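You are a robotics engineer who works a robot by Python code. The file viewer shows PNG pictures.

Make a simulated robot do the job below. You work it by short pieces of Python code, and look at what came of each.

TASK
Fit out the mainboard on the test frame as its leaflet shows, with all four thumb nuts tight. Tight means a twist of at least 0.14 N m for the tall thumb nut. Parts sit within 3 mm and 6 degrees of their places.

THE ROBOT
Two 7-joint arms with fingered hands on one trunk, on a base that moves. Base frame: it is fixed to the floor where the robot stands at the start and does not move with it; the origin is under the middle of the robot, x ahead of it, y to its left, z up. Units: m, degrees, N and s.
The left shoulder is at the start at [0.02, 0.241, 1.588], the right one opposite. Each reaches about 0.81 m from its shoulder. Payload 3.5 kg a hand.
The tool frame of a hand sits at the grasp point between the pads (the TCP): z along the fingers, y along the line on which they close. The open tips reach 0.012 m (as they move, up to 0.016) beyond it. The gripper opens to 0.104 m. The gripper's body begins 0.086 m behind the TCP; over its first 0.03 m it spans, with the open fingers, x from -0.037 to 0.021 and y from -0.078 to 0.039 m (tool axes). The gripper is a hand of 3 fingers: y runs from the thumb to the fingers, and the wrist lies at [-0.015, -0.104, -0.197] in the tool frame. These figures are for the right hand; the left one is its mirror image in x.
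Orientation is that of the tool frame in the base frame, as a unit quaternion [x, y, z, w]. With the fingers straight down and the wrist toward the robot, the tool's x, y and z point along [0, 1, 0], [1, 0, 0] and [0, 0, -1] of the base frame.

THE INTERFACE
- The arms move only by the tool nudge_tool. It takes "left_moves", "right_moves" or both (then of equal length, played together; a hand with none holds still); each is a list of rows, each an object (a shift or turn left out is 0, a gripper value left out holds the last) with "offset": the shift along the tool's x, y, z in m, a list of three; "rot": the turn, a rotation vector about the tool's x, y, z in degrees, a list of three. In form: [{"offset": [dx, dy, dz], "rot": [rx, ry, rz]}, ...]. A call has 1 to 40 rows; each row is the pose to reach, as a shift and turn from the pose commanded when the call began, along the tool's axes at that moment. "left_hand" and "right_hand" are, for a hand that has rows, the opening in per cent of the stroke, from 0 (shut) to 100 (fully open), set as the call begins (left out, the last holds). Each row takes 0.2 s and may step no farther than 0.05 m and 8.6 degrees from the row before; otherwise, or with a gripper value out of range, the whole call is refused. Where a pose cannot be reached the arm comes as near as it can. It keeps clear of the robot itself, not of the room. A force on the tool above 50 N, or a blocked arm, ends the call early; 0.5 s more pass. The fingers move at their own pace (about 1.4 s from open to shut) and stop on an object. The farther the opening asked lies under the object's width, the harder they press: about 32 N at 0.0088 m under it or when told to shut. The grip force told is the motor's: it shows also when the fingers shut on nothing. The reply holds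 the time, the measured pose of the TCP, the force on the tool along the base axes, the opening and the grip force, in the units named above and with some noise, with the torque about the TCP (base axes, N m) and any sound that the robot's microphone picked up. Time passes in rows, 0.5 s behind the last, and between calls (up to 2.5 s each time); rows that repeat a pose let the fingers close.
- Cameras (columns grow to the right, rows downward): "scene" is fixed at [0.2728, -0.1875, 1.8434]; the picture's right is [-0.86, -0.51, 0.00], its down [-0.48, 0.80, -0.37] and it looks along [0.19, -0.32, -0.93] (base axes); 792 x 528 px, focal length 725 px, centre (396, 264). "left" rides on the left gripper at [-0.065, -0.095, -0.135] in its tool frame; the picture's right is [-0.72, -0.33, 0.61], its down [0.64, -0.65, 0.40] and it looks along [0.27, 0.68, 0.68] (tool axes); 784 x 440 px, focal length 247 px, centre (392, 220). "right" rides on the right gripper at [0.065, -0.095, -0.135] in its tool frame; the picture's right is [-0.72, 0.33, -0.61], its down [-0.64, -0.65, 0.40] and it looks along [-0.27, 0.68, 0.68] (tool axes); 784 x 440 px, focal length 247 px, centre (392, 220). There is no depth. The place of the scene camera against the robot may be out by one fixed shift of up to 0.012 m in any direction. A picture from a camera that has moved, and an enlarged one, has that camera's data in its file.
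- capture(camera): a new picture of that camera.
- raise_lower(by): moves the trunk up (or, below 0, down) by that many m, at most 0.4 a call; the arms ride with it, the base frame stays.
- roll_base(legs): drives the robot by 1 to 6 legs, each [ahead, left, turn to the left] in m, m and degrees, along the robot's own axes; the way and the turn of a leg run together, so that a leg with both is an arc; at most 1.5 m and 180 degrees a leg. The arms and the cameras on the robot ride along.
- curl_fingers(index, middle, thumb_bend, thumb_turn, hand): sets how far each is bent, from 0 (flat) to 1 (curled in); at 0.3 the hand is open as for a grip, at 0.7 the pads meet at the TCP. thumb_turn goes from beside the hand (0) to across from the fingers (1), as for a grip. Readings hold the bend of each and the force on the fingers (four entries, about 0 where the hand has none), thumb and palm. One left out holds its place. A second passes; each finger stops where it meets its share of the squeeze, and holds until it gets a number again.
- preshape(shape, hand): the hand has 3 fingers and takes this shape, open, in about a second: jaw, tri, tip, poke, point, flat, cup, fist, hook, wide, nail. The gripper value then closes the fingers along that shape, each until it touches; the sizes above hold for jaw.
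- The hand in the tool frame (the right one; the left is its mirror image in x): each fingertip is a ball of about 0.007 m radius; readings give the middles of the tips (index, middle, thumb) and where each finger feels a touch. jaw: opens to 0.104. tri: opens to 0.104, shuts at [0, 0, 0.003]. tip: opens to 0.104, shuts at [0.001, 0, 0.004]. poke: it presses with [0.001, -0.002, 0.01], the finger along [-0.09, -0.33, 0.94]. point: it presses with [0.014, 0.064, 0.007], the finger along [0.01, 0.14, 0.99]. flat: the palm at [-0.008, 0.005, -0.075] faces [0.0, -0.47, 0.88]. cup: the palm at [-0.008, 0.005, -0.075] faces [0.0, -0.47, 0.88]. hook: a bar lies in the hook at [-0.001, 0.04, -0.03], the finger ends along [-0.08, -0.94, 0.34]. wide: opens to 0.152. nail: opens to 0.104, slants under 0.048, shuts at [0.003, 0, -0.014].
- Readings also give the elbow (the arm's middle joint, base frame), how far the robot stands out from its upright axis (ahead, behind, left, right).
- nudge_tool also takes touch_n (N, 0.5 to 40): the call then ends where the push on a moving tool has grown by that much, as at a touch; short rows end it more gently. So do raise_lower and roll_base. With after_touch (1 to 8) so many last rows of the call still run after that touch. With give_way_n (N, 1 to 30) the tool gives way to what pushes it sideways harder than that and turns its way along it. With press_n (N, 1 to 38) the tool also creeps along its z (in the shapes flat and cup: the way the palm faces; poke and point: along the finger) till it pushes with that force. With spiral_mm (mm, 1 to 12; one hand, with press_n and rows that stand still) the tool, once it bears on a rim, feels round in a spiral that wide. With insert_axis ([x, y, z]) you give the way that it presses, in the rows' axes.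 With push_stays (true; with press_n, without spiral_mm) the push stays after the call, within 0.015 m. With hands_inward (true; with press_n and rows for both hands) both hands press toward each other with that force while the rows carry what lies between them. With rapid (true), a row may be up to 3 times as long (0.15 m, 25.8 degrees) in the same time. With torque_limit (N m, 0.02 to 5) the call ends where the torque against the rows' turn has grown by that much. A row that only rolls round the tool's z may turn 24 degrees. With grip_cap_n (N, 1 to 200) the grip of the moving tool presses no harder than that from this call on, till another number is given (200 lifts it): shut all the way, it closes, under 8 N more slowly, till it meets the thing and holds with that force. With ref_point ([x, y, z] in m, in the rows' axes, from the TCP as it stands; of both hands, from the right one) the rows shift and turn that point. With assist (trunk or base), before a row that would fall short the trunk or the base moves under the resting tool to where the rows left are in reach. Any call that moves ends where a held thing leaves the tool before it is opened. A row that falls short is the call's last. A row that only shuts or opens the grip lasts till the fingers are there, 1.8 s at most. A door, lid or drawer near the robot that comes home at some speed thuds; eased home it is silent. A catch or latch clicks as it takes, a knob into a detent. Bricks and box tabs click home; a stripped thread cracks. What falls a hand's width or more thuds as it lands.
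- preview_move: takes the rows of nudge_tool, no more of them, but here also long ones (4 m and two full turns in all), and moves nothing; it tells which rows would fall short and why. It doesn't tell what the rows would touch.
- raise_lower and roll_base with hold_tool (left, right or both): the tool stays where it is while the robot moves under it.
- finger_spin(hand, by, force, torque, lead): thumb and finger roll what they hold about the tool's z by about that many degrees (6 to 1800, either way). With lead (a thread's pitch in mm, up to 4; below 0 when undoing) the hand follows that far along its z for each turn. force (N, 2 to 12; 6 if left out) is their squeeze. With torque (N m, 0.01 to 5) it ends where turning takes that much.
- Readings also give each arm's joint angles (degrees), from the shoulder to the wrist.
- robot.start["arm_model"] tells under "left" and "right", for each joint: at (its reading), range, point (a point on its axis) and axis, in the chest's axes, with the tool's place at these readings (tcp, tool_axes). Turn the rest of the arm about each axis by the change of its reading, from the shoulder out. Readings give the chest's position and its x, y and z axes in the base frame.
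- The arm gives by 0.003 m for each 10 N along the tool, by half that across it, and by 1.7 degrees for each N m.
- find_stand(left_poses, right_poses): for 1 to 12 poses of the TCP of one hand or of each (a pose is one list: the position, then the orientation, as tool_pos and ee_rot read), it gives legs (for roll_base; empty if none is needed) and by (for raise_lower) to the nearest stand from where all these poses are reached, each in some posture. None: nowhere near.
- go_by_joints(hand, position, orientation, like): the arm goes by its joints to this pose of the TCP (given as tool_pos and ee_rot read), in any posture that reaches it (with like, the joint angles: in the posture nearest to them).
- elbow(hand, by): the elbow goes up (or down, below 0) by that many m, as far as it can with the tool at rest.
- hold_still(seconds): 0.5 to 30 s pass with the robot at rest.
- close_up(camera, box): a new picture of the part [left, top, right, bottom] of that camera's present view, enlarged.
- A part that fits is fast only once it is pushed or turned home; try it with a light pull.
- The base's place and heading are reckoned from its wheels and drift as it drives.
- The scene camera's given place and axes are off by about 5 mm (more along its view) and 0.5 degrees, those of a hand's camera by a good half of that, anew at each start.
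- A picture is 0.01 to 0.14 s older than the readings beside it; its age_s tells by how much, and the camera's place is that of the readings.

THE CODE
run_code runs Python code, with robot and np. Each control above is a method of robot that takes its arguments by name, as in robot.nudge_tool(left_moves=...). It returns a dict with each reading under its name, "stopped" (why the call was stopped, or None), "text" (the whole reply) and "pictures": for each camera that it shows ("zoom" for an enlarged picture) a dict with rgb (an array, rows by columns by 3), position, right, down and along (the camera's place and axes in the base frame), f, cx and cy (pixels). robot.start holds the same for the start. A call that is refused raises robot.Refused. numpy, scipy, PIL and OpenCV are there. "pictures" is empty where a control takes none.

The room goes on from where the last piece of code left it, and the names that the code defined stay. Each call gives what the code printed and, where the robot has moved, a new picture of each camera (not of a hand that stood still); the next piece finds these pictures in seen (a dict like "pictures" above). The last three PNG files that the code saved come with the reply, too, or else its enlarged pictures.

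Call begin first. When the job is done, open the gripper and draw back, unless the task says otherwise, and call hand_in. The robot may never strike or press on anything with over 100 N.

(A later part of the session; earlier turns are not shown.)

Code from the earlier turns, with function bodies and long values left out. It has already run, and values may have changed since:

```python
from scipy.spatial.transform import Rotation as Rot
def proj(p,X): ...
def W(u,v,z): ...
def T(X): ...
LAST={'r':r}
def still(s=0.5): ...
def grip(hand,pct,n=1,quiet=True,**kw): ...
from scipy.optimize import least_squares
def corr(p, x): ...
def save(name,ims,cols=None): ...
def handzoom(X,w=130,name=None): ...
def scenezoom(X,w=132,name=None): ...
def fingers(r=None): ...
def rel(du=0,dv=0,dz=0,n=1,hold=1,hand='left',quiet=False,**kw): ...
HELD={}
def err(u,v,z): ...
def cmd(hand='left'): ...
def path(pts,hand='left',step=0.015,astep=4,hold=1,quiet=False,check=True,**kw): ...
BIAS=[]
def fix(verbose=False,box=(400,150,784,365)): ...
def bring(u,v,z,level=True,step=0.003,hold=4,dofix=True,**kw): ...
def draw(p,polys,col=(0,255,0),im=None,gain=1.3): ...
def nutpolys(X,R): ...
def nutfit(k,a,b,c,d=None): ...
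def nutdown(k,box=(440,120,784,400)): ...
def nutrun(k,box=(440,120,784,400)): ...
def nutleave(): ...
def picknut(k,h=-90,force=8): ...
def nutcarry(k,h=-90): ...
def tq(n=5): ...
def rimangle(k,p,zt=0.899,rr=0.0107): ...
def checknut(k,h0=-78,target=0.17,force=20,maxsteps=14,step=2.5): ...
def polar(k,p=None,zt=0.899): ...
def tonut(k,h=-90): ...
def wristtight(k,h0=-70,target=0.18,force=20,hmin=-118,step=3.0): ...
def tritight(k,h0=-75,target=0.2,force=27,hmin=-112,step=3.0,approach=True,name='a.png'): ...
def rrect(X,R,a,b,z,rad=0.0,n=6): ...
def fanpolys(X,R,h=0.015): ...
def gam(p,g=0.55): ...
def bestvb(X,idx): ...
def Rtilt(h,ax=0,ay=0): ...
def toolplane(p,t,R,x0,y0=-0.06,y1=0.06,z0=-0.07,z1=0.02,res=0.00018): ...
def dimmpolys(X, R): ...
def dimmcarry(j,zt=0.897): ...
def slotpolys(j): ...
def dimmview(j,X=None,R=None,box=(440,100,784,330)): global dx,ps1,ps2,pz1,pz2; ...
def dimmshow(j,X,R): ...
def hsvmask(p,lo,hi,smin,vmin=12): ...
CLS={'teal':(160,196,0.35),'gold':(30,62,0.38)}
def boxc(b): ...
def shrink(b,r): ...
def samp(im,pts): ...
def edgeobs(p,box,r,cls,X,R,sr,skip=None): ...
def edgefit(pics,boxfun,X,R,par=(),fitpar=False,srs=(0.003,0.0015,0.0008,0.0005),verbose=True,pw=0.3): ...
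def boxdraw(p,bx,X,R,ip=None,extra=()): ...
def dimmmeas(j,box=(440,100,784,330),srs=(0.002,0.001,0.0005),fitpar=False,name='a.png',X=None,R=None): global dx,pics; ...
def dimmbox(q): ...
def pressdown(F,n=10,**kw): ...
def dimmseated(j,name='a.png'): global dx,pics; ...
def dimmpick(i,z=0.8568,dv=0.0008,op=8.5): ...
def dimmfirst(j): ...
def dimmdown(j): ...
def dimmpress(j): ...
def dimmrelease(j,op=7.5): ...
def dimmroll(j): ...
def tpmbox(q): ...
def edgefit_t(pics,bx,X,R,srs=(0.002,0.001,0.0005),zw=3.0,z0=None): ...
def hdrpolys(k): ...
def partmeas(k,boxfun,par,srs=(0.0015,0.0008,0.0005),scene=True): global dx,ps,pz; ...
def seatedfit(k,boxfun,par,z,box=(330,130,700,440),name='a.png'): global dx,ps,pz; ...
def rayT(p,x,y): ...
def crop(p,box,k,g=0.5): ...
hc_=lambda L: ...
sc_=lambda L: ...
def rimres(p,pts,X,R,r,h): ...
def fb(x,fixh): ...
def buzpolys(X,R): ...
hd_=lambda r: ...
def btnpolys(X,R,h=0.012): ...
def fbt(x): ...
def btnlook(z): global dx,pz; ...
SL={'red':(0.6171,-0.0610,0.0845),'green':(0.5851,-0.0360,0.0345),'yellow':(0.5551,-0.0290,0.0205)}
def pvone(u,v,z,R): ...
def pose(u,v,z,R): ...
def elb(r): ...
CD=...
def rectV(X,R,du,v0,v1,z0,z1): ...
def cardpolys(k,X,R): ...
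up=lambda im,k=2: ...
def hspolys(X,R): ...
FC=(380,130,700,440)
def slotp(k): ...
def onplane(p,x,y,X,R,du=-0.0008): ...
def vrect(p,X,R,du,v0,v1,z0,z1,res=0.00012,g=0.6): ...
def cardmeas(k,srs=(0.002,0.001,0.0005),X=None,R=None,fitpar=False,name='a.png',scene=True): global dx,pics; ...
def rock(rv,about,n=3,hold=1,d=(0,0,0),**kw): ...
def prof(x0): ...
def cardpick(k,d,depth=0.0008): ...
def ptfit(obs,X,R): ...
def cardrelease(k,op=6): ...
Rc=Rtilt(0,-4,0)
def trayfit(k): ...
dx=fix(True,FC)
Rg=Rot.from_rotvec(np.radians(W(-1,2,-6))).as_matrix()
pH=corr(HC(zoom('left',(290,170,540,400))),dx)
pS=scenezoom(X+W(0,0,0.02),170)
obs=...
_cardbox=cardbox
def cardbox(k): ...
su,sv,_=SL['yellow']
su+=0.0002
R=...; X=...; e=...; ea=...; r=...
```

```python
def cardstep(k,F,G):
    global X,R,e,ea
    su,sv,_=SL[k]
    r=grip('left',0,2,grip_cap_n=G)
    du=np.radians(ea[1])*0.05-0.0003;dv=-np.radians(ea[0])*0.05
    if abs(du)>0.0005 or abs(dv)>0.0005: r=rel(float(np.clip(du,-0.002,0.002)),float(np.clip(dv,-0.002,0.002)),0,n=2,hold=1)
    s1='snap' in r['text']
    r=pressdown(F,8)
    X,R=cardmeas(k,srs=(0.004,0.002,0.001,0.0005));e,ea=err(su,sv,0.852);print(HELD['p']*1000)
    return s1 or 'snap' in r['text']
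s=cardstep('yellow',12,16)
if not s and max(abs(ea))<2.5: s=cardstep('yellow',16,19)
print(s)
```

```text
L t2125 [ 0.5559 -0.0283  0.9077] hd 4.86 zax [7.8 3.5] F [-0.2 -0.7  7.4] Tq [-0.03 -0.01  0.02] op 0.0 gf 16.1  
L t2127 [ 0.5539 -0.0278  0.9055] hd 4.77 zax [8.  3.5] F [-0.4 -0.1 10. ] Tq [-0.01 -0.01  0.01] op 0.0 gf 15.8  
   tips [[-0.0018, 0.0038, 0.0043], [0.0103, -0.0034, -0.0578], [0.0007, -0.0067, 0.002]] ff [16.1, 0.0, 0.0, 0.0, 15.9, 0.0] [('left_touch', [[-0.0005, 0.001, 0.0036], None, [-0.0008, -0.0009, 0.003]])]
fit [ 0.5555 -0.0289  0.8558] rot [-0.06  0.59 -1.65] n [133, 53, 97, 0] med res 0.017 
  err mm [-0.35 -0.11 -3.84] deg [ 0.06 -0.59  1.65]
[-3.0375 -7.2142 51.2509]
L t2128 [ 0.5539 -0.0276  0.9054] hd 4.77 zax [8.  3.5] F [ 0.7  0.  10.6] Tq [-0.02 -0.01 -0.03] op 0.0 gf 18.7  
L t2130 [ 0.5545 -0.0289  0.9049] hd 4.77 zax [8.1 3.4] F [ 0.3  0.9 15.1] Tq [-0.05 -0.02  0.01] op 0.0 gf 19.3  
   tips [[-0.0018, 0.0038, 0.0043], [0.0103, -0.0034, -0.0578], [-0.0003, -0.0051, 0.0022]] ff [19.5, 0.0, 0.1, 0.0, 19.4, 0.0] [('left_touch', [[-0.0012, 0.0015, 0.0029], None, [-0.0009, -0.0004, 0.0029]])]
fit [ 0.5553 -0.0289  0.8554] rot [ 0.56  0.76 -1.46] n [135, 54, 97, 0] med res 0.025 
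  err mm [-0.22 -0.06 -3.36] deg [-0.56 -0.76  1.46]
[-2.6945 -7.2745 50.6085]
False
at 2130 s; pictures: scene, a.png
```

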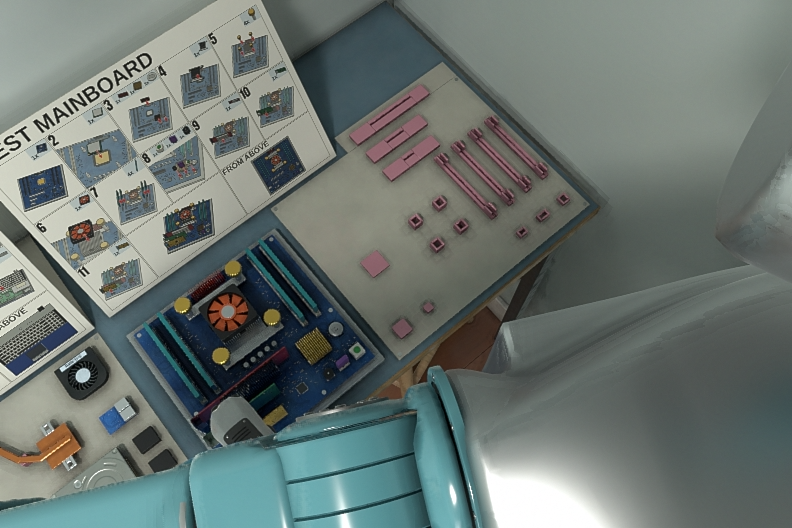

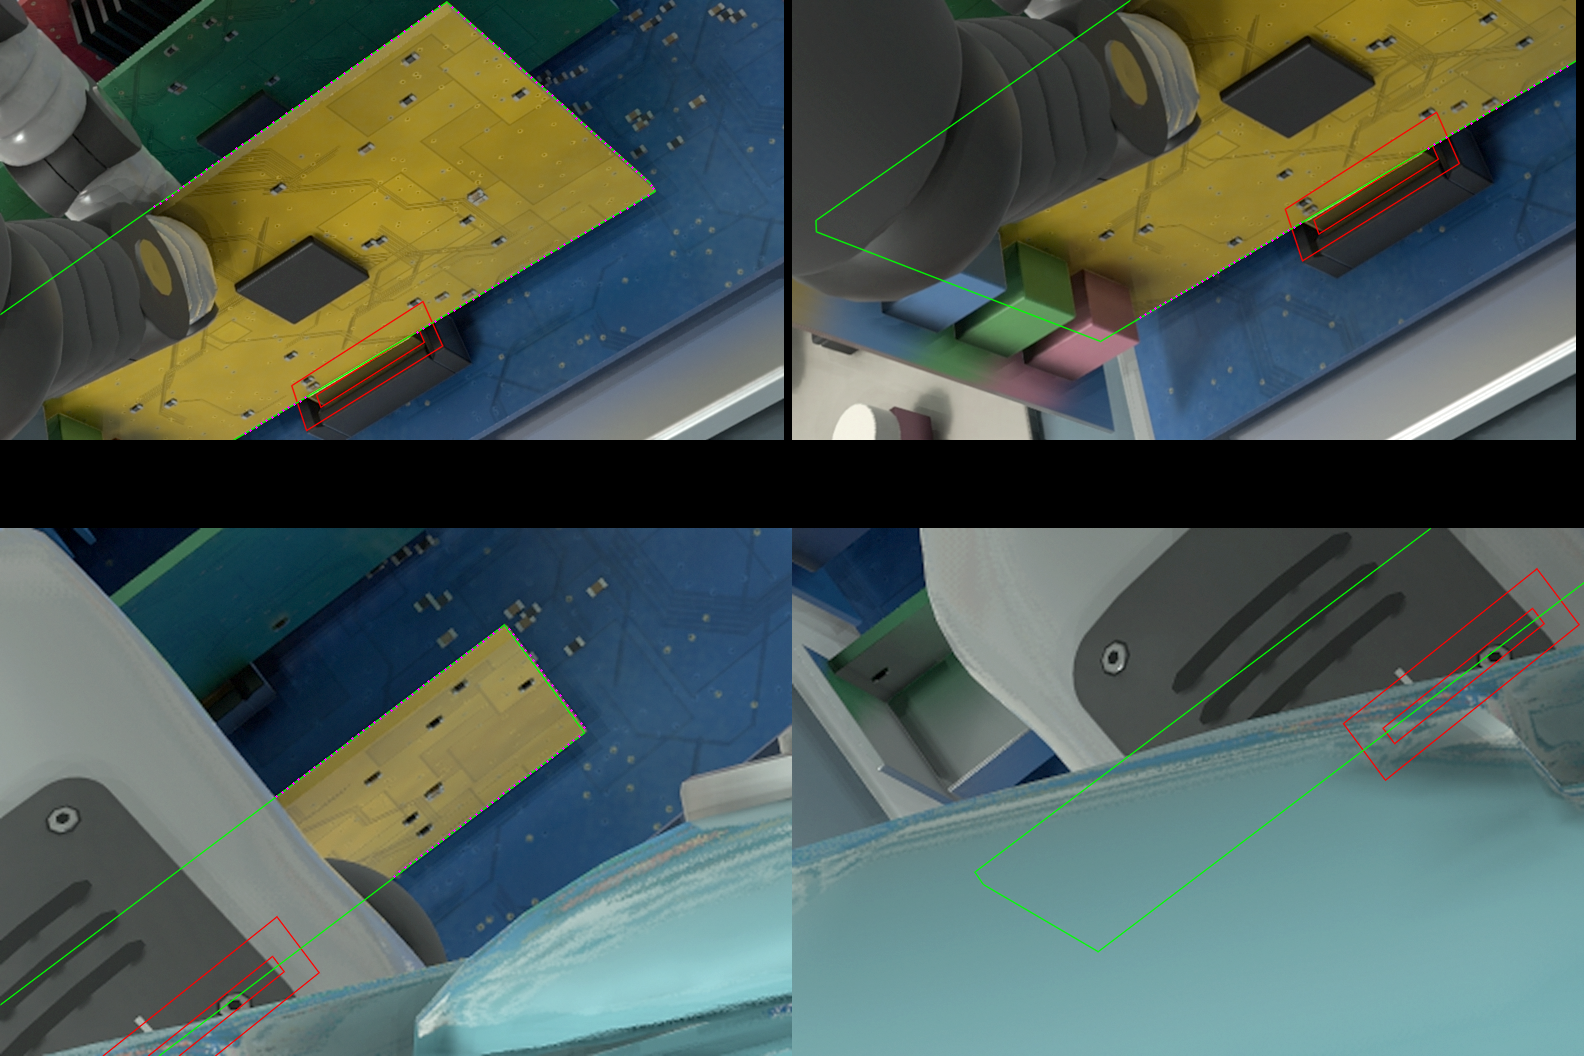

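```python
r=rock((0,0,2),(su,sv,0.90),n=2,hold=1)
s=cardstep('yellow',20,22);print(s)
```

```text
L t2130 [ 0.5539 -0.03    0.9024] hd 7.02 zax [8.1 3.3] F [ 0.9 -0.3 12.2] Tq [-0.   -0.02  0.  ] op 0.0 gf 19.1  ['heard: snap']
L t2132 [ 0.554  -0.0294  0.9028] hd 6.84 zax [8.  3.5] F [ 0.5  0.3 11.1] Tq [-0.04 -0.03  0.02] op 0.0 gf 22.3  
L t2133 [ 0.5544 -0.0302  0.9018] hd 7.00 zax [8.3 3.4] F [ 0.1 -0.1 19.4] Tq [ 0.02 -0.06  0.03] op 0.0 gf 21.8  
   tips [[-0.0008, 0.0052, 0.0033], [0.0103, -0.0034, -0.0578], [0.001, -0.0054, 0.0021]] ff [23.4, 0.0, 0.0, 0.0, 23.5, 0.1] [('left_touch', [[-0.0006, 0.0008, 0.0042], None, [-0.0003, -0.0003, 0.0022]])]
fit [ 0.5554 -0.0289  0.8524] rot [0.17 0.73 0.18] n [134, 51, 94, 0] med res 0.021 
  err mm [-0.25 -0.09 -0.4 ] deg [-0.17 -0.73 -0.18]
[-2.0671 -7.0879 49.8788]
False
at 2133 s; pictures: scene, left, a.png
```

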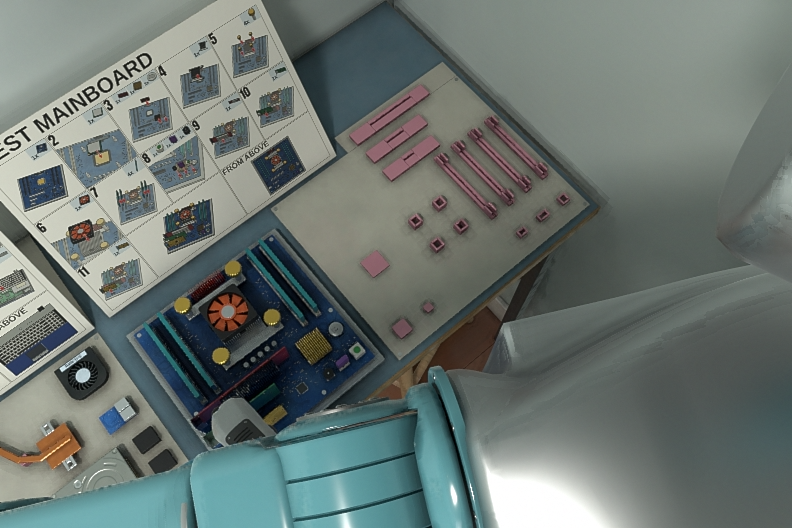

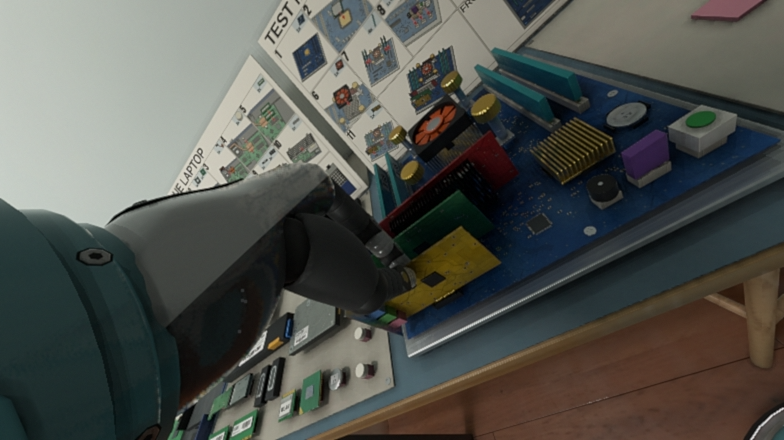

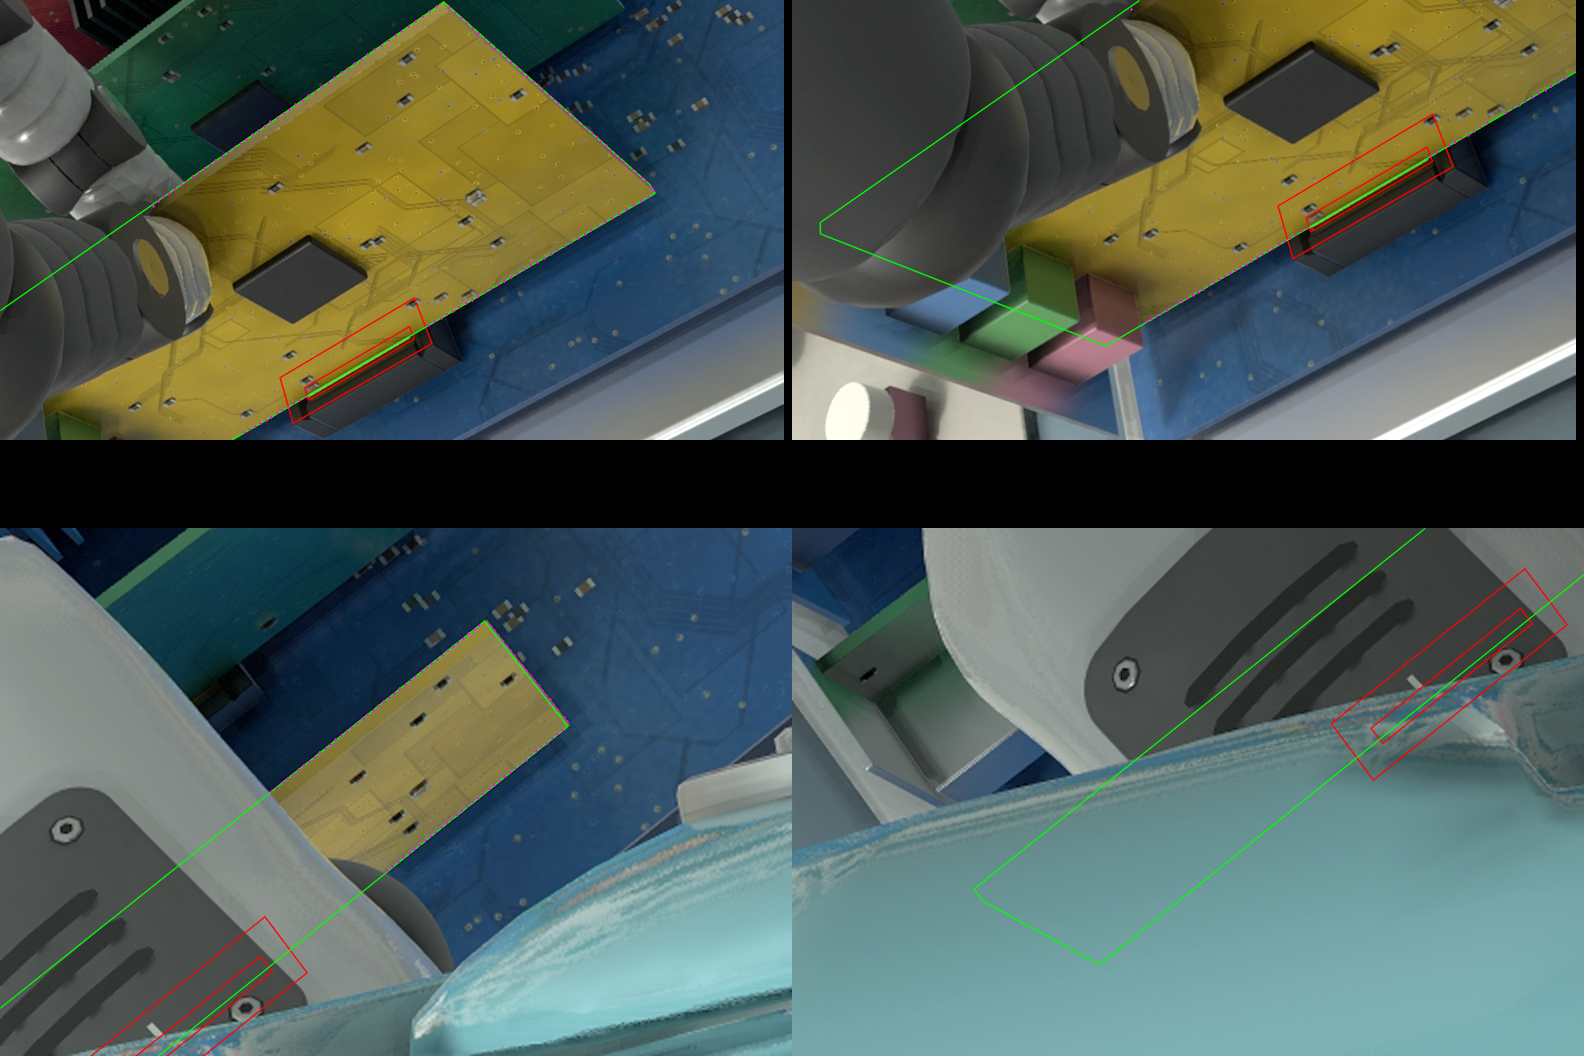

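```python
X,R=cardrelease('yellow',op=5)
```

```text
L t2135 [ 0.5536 -0.0288  0.9029] hd 7.01 zax [8.  3.3] F [ 0.1 -1.   8.3] Tq [ 0.   -0.07  0.  ] op 0.0 gf 21.6  
fit [ 0.5553 -0.0289  0.8523] rot [ 0.19 -0.6   0.04] n [134, 52, 91, 0] med res 0.019 
  err mm [-0.23 -0.13 -0.34] deg [-0.19  0.6  -0.04]
L t2138 [ 0.5537 -0.0277  0.9038] hd 6.91 zax [8.  3.5] F [ 0.8  0.6 -0.7] Tq [-0.04 -0.01  0.  ] op 0.0045 gf 0.1  
   tips [[-0.0042, 0.0079, 0.0045], [0.0091, -0.0018, -0.058], [-0.0006, -0.0083, 0.0024]] ff [0.0, 0.1, 0.0, 0.0, 0.1, 0.1] []
L t2140 [ 0.5523 -0.0285  0.9155] hd 6.82 zax [7.8 3.8] F [-0.2 -1.4  1.2] Tq [-0.    0.01 -0.01] op 0.008 gf 0.0  
   tips [[-0.0004, 0.0095, 0.0045], [0.0094, -0.004, -0.0476], [0.0, -0.0096, 0.0019]] ff [0.1, 0.0, 0.0, 0.0, 0.0, 0.0] []
L t2142 [ 0.5526 -0.0266  0.934 ] hd 6.82 zax [7.8 3.8] F [ 0.   0.2 -0.3] Tq [ 0.01 -0.01  0.02] op 0.008 gf 0.1  
   tips [[-0.0004, 0.0095, 0.0045], [0.0094, -0.004, -0.0476], [0.0, -0.0096, 0.0019]] ff [0.1, 0.1, 0.0, 0.0, 0.0, 0.0] []
fit [ 0.5554 -0.0289  0.852 ] rot [ 0.14 -1.35 -0.27] n [137, 78, 96, 0] med res 0.018
at 2142 s; pictures: scene, left, a.png
```

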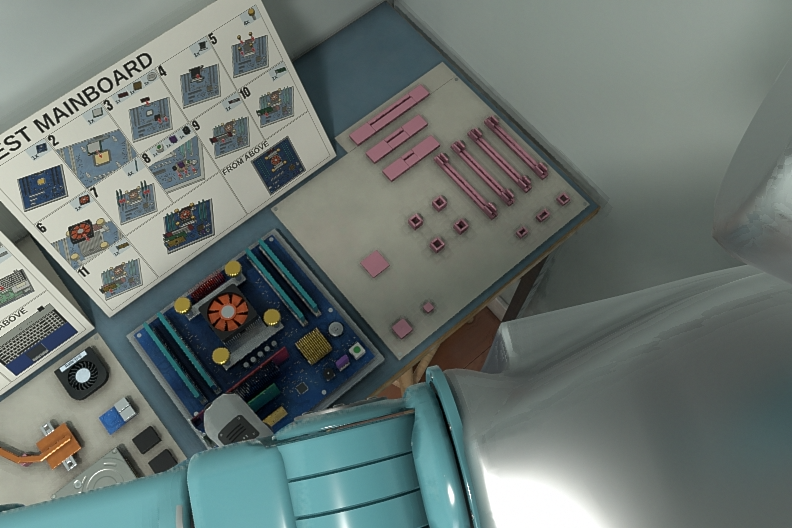

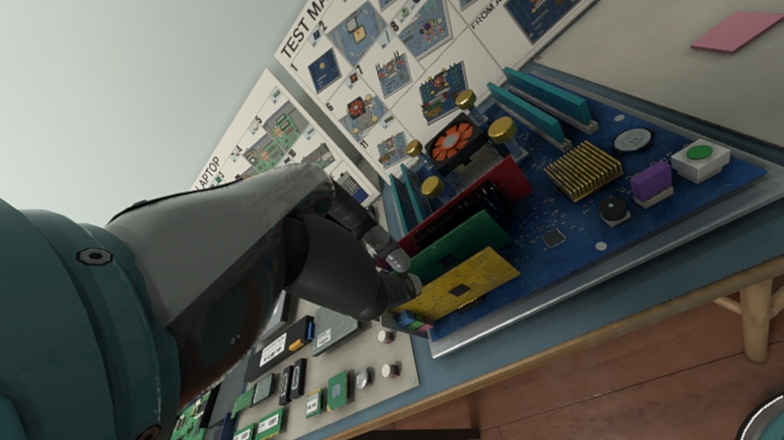

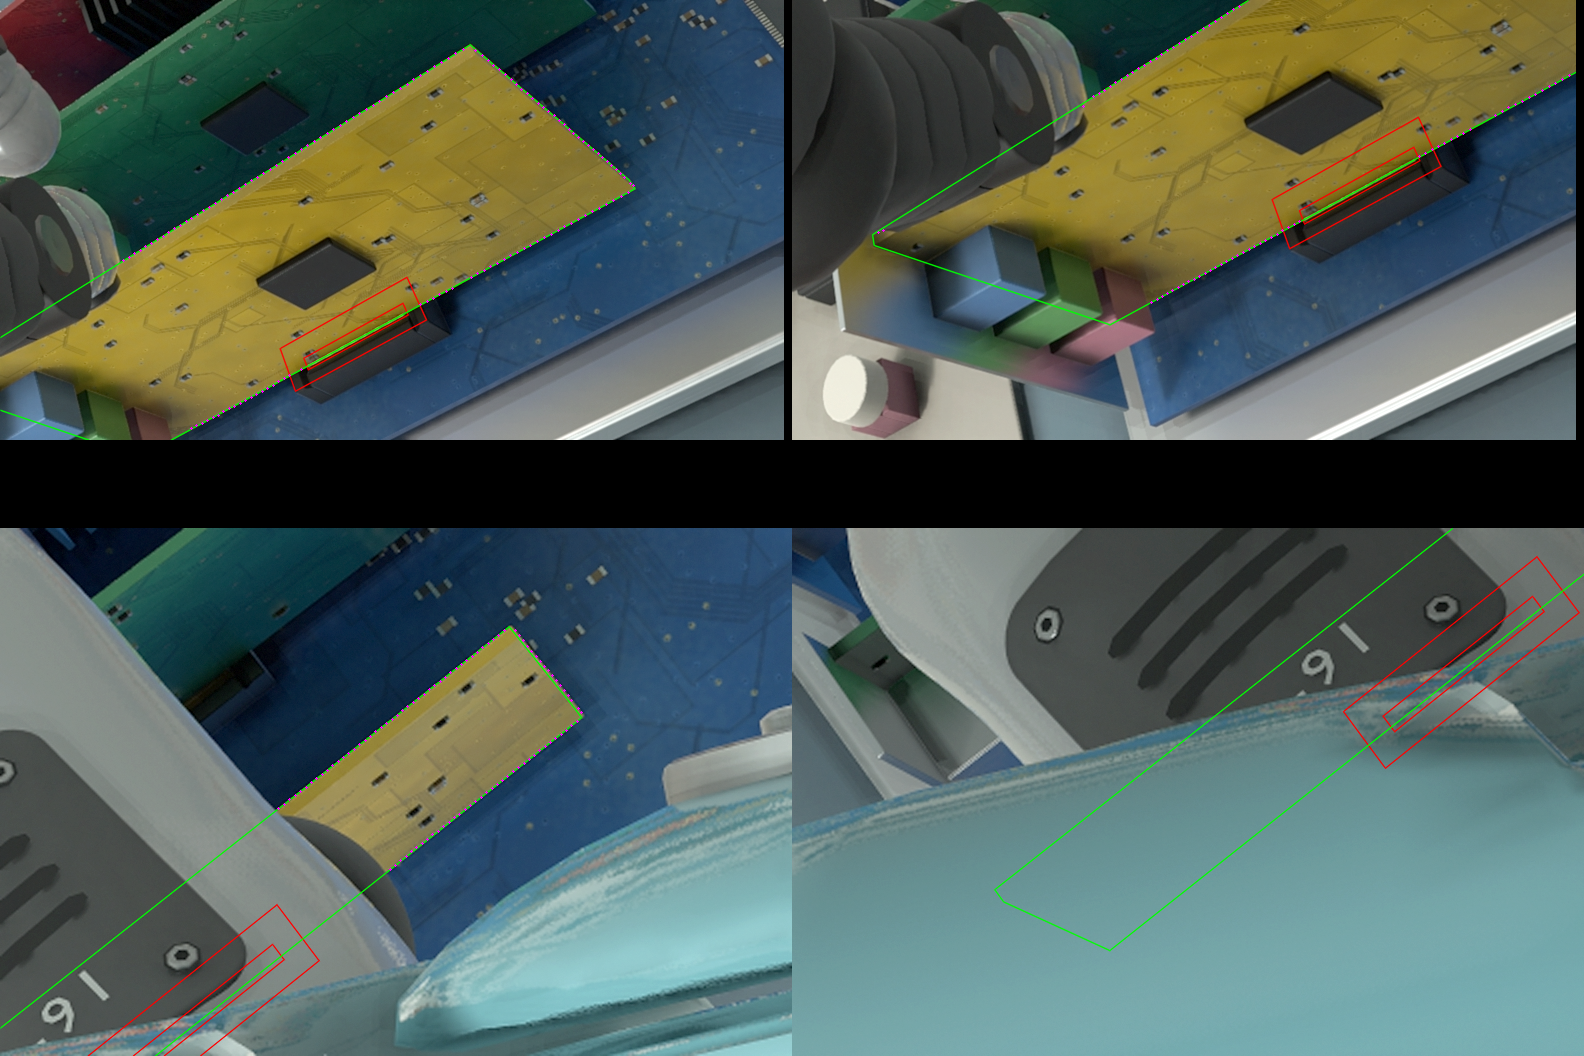

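```python
r=path([(0.553,-0.03,0.97,None,0.01),(0.60,-0.12,0.985,-30,0.015),(0.66,-0.12,0.985,-90,0.015)],astep=5,hold=4)
def allcards():
    global dx
    dx=fix(False,(420,130,784,440));ims=[]
    for k,(u,v,L) in SL.items():
        c=CD[k];vl=c['Lt']/2+c['a'];vr=vl-c['L'];X=W(u,v,0.852)
        pp=[corr(handzoom(X+W(0,vr+0.025,0.025),130),dx),corr(handzoom(X+W(0,vl-0.035,0.025),170),dx),scenezoom(X+W(0,vr+0.02,0.025),66),scenezoom(X+W(0,vl-0.025,0.025),66)]
        print(k,end=' ');X1,R1,_=edgefit(pp,cardbox(k),X,np.eye(3),(c['H'],c['L']),False,srs=(0.003,0.0015,0.0008,0.0005))
        ims+=[boxdraw(pp[i],cardbox(k)((c['H'],c['L'])),X1,R1,i,slotp(k))[:440,:784] for i in (0,2)]
    save('a.png',ims,2)
allcards()
```

```text
L t2148 [ 0.6575 -0.1183  0.9838] hd -89.98 zax [-0.2  0.2] F [ 0.3 -0.9 -1.1] Tq [-0.    0.01  0.02] op 0.008 gf 0.1  
red fit [ 0.6184 -0.061   0.8532] rot [-0.09 -4.48  0.24] n [195, 125, 112, 88] med res 0.013 
green fit [ 0.5823 -0.0363  0.8532] rot [ 0.06  2.68 -0.95] n [215, 152, 102, 39] med res 0.018 
yellow fit [ 0.5552 -0.0292  0.8529] rot [ 0.03 -1.4  -0.29] n [122, 87, 52, 0] med res 0.013
at 2148 s; pictures: scene, left, a.png
```

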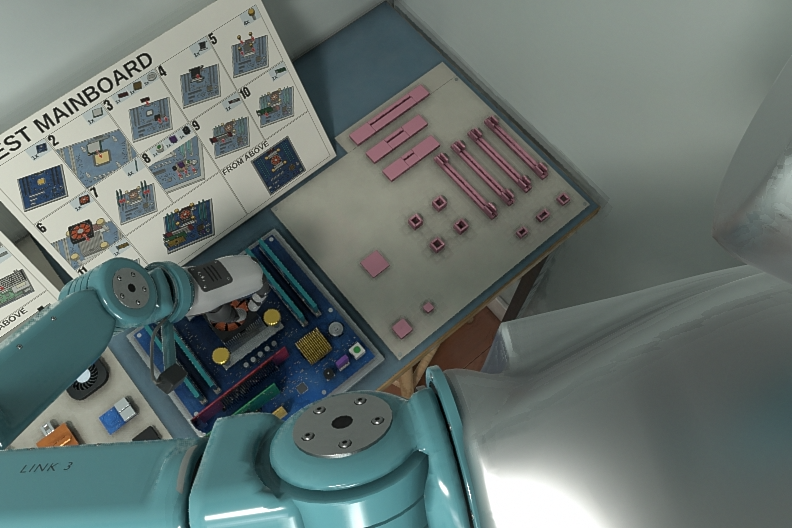

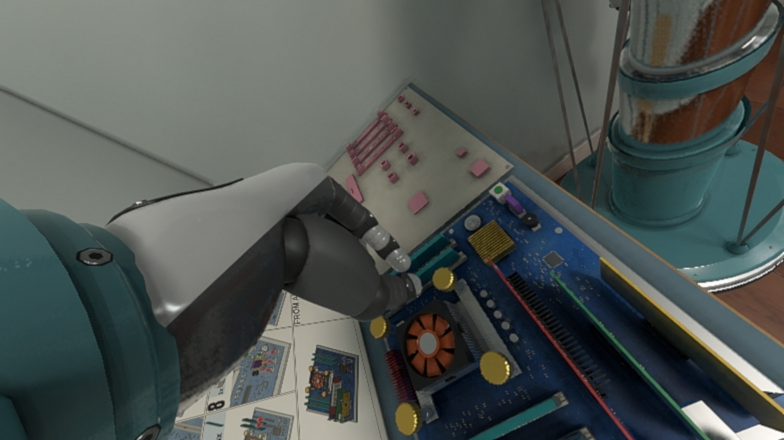

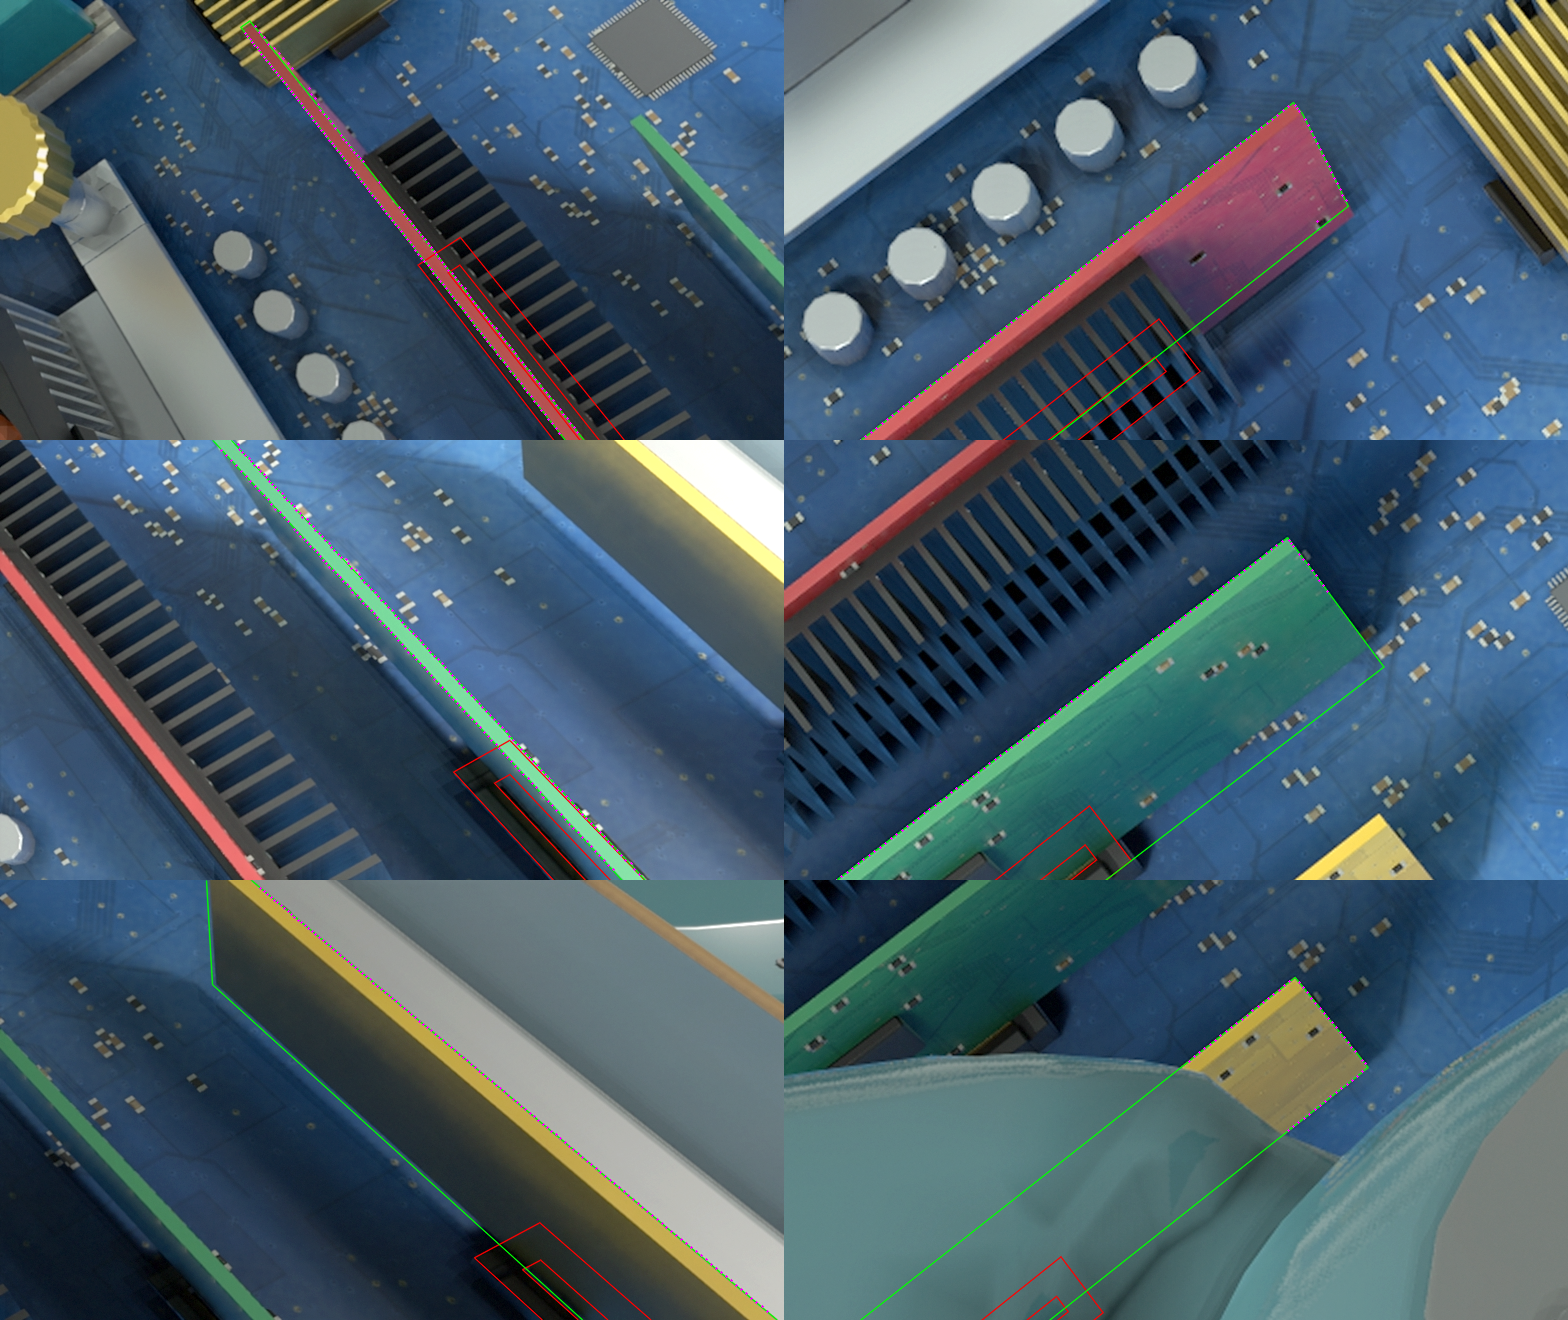

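```python
def leanfit(k,pp):
    u,v,L=SL[k];c=CD[k];X0=W(u+0.0002,v,0.8525);piv=X0-W(0,0,0.003)
    box,r_,cls,skip,_=cardbox(k)((c['H'],c['L']))[0];C=boxc(box)
    def pose_(x):
        R=Rot.from_rotvec(np.radians(W(x[0],x[1],x[2]))).as_matrix();return piv+R@(X0-piv)+W(0,x[3],x[4])*0.001,R
    x=np.zeros(5)
    for sr in (0.005,0.003,0.0015,0.0008,0.0005):
        X,R=pose_(x);O=sum([edgeobs(p,box,0.0,cls,X,R,sr,skip) for p in pp],[])
        def f(x):
            X,R=pose_(x);cc={id(p):proj(p,X+C@R.T) for p in pp};out=[]
            for p,a,b,q,n,mm in O:
                c_=cc[id(p)];dd=c_[b]-c_[a];nn=np.array([dd[1],-dd[0]])/np.linalg.norm(dd);out.append((q-c_[a])@nn*mm*1000)
            return out
        s=least_squares(f,x,loss='cauchy',f_scale=max(sr*200,0.1));x=s.x
    print(k,'pitch,lean,yaw',np.round(x[:3],2),'dv,dz',np.round(x[3:],2),'n',len(O),'res %.3f'%np.median(abs(s.fun)));return pose_(x),x
def leans(ks=('red','green','yellow'),box=(420,130,784,440)):
    global dx
    dx=fix(False,box);ims=[];out={}
    for k in ks:
        u,v,L=SL[k];c=CD[k];vl=c['Lt']/2+c['a'];vr=vl-c['L'];X=W(u,v,0.852)
        pp=[corr(handzoom(X+W(0,vr+0.025,0.035),150),dx),corr(handzoom(X+W(0,vl-0.035,0.025),170),dx),scenezoom(X+W(0,vr+0.02,0.025),66),scenezoom(X+W(0,vl-0.025,0.025),66)]
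        (X1,R1),x=leanfit(k,pp);out[k]=x
        ims+=[draw(gam(pp[i],0.75),cardpolys(k,X1,R1),(255,0,255),gain=1)[:440,:784] for i in (0,2)]
    save('a.png',ims,2);return out
leans();r=still(30);leans()
```

```text
red pitch,lean,yaw [ 0.07 -3.08  0.28] dv,dz [0.12 0.4 ] n 392 res 0.010
green pitch,lean,yaw [-0.02 -0.45 -0.97] dv,dz [-0.37  0.46] n 345 res 0.016
yellow pitch,lean,yaw [-0.01 -1.41 -0.25] dv,dz [-0.21  0.26] n 260 res 0.007
red pitch,lean,yaw [ 0.1  -3.07  0.29] dv,dz [0.14 0.34] n 391 res 0.010
green pitch,lean,yaw [-0.01 -0.44 -0.97] dv,dz [-0.35  0.42] n 344 res 0.017
yellow pitch,lean,yaw [-0.01 -1.4  -0.24] dv,dz [-0.22  0.2 ] n 261 res 0.007
at 2178 s; pictures: scene, a.png
```

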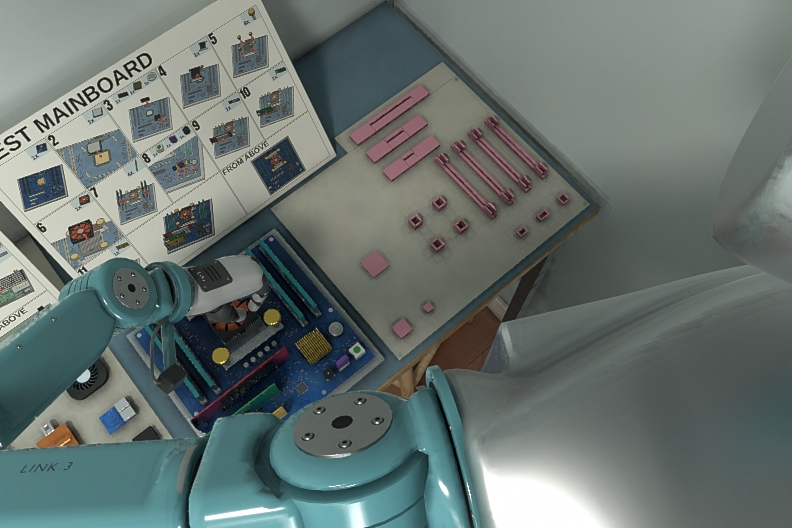

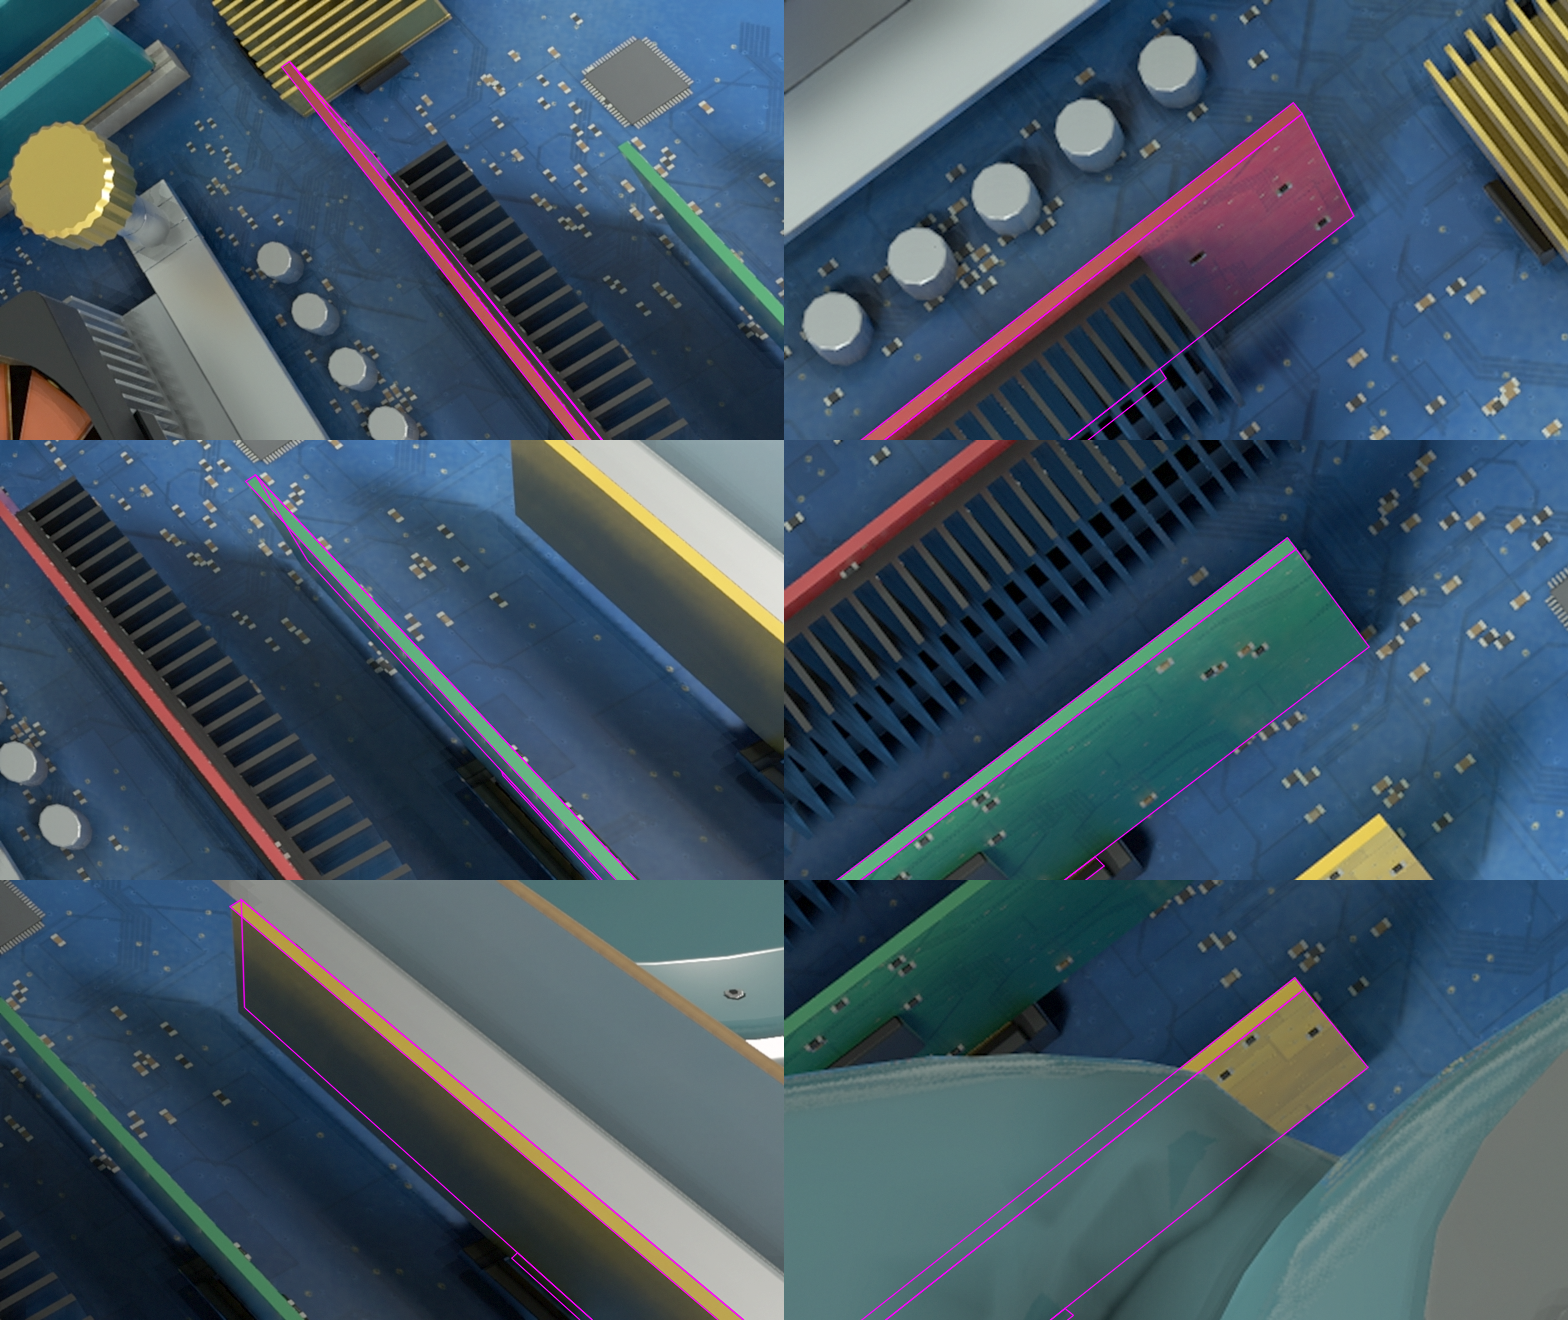

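```python
r=path([(0.62,-0.12,0.975,-30,0.015),(0.6146,-0.121,0.95,Rc,0.012)],astep=5,hold=0)
r=grip('left',10,3)
r=path([(0.6146,-0.121,0.925,Rc,0.006)],hold=4,touch_n=3);fingers()
BIAS.clear();dx=fix(True,FC);t=T(LAST['true'][0]);off=t-T(cmd()[0]);print(t,off)
r=path([(0.6146-off[0],-0.121-off[1],0.9055-off[2],Rc,0.002)],hold=4,touch_n=2);fingers()
o=leans(('red',),FC);print(T(LAST['true'][0]))
```

```text
L t2182 [ 0.6136 -0.1212  0.9492] hd 0.01 zax [4.  0.1] F [ 0.3 -0.1 -0.5] Tq [ 0.02  0.03 -0.03] op 0.008 gf 0.1  
L t2185 [ 0.6136 -0.1206  0.9251] hd -0.08 zax [4.  0.1] F [-0.7 -0.  -0.8] Tq [-0.01  0.03  0.02] op 0.0126 gf 0.1  
   tips [[-0.0009, 0.0116, 0.0038], [0.0096, -0.0038, -0.047], [0.0, -0.0129, 0.0021]] ff [0.0, 0.0, 0.1, 0.0, 0.0, 0.0] []
localize n 148 res 0.037 mm true-read TCP mm [0.67 0.81 0.74] rot [ 0.   -0.05  0.1 ]
[ 0.6141 -0.1199  0.9257] [-0.0002  0.0012  0.0006]
L t2188 [ 0.6154 -0.1214  0.9055] hd -0.08 zax [4.  0.1] F [-0.2  0.3 -0.3] Tq [-0.02 -0.02 -0.02] op 0.0126 gf 0.1  
   tips [[-0.0009, 0.0116, 0.0038], [0.0096, -0.0038, -0.047], [0.0, -0.0129, 0.0021]] ff [0.1, 0.1, 0.0, 0.0, 0.0, 0.0] []
red pitch,lean,yaw [ 0.06 -2.87  0.5 ] dv,dz [ 0.77 -0.44] n 181 res 0.053
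[ 0.6142 -0.1214  0.9062]
at 2188 s; pictures: scene, left, a.png
```

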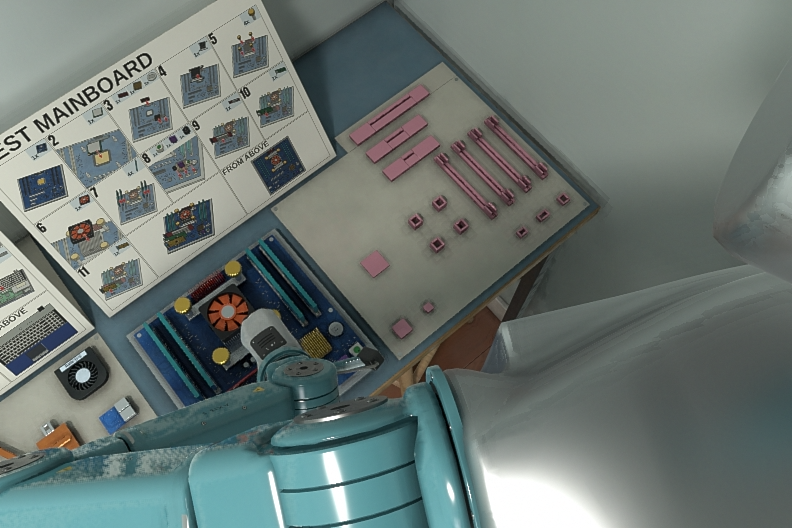

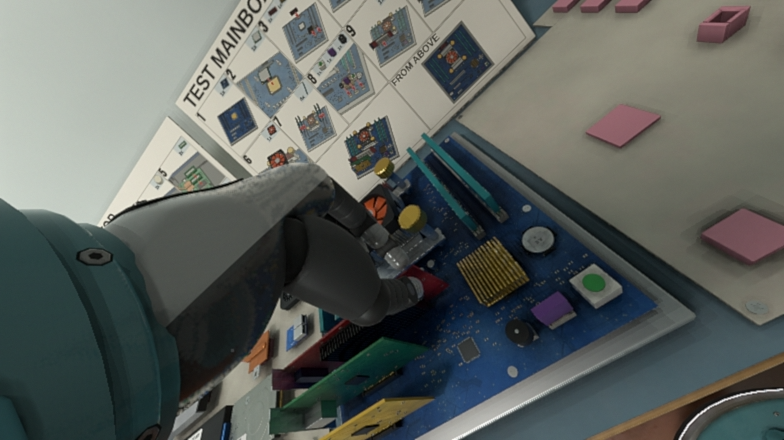

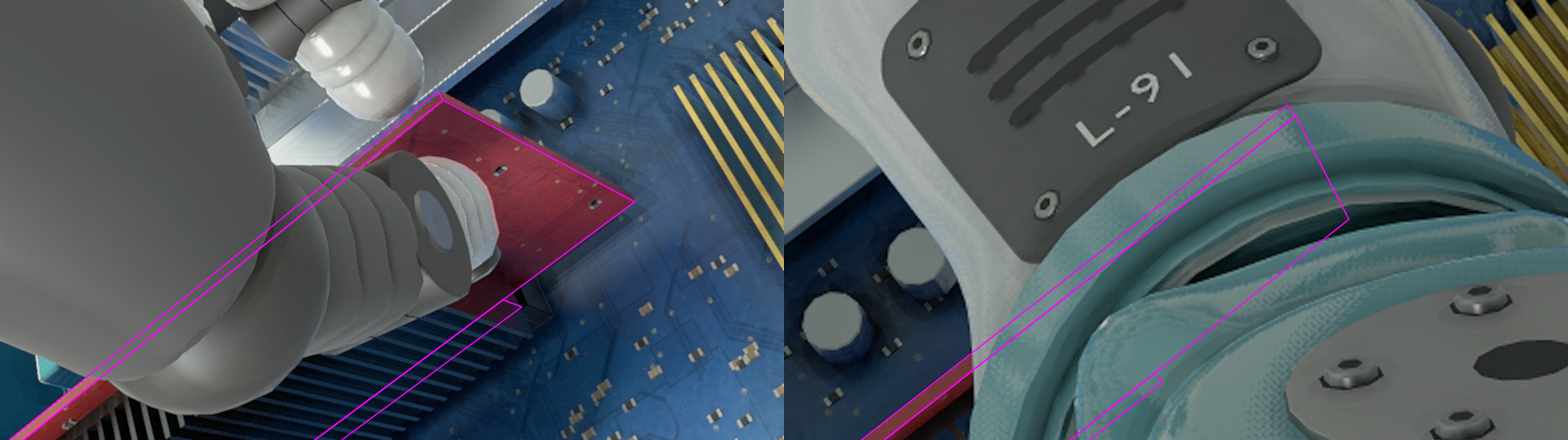

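```python
p0=T(cmd()[0])
for du in (0.005,0.0062,0.0072,0.0082,0.009,0.0098,0.0106):
    r=path([(p0[0]+du,p0[1],p0[2],Rc,0.001)],hold=3,touch_n=4,quiet=True)
    o=leans(('red',),FC);print('  du',du,'TCP',T(LAST['true'][0]),'ff',r['left_finger forces'] if 'left_finger forces' in r else '',T(np.array(r['left_force'])) if 'left_force' in r else '')
    if o['red'][1]>-0.3 or r['stopped']: break
fingers()
```

```text
red pitch,lean,yaw [ 0.03 -2.39  0.56] dv,dz [ 0.84 -0.54] n 167 res 0.040
  du 0.005 TCP [ 0.6196 -0.1211  0.9061] ff [0.0, 0.0, 0.0, 0.1, 0.2, 0.0] 
red pitch,lean,yaw [ 0.2  -1.16  0.69] dv,dz [ 0.95 -0.51] n 167 res 0.045
  du 0.0062 TCP [ 0.6209 -0.121   0.9061] ff [0.1, 0.0, 0.0, 0.0, 0.2, 0.0] 
red pitch,lean,yaw [ 0.1  -0.42  0.67] dv,dz [ 0.91 -0.55] n 165 res 0.038
  du 0.0072 TCP [ 0.6217 -0.1216  0.9061] ff [0.1, 0.0, 0.1, 0.0, 0.2, 0.0] 
red pitch,lean,yaw [0.1  0.66 0.6 ] dv,dz [ 0.82 -0.35] n 170 res 0.060
  du 0.0082 TCP [ 0.623  -0.1216  0.9062] ff [0.1, 0.1, 0.1, 0.1, 0.4, 0.1] 
   tips [[-0.0009, 0.0116, 0.0038], [0.0096, -0.0038, -0.047], [-0.0002, -0.0129, 0.0044]] ff [0.1, 0.1, 0.1, 0.1, 0.4, 0.1] [('left_touch', [None, None, [-0.0001, -0.0061, 0.0036]])]
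at 2193 s; pictures: scene, left, a.png
```

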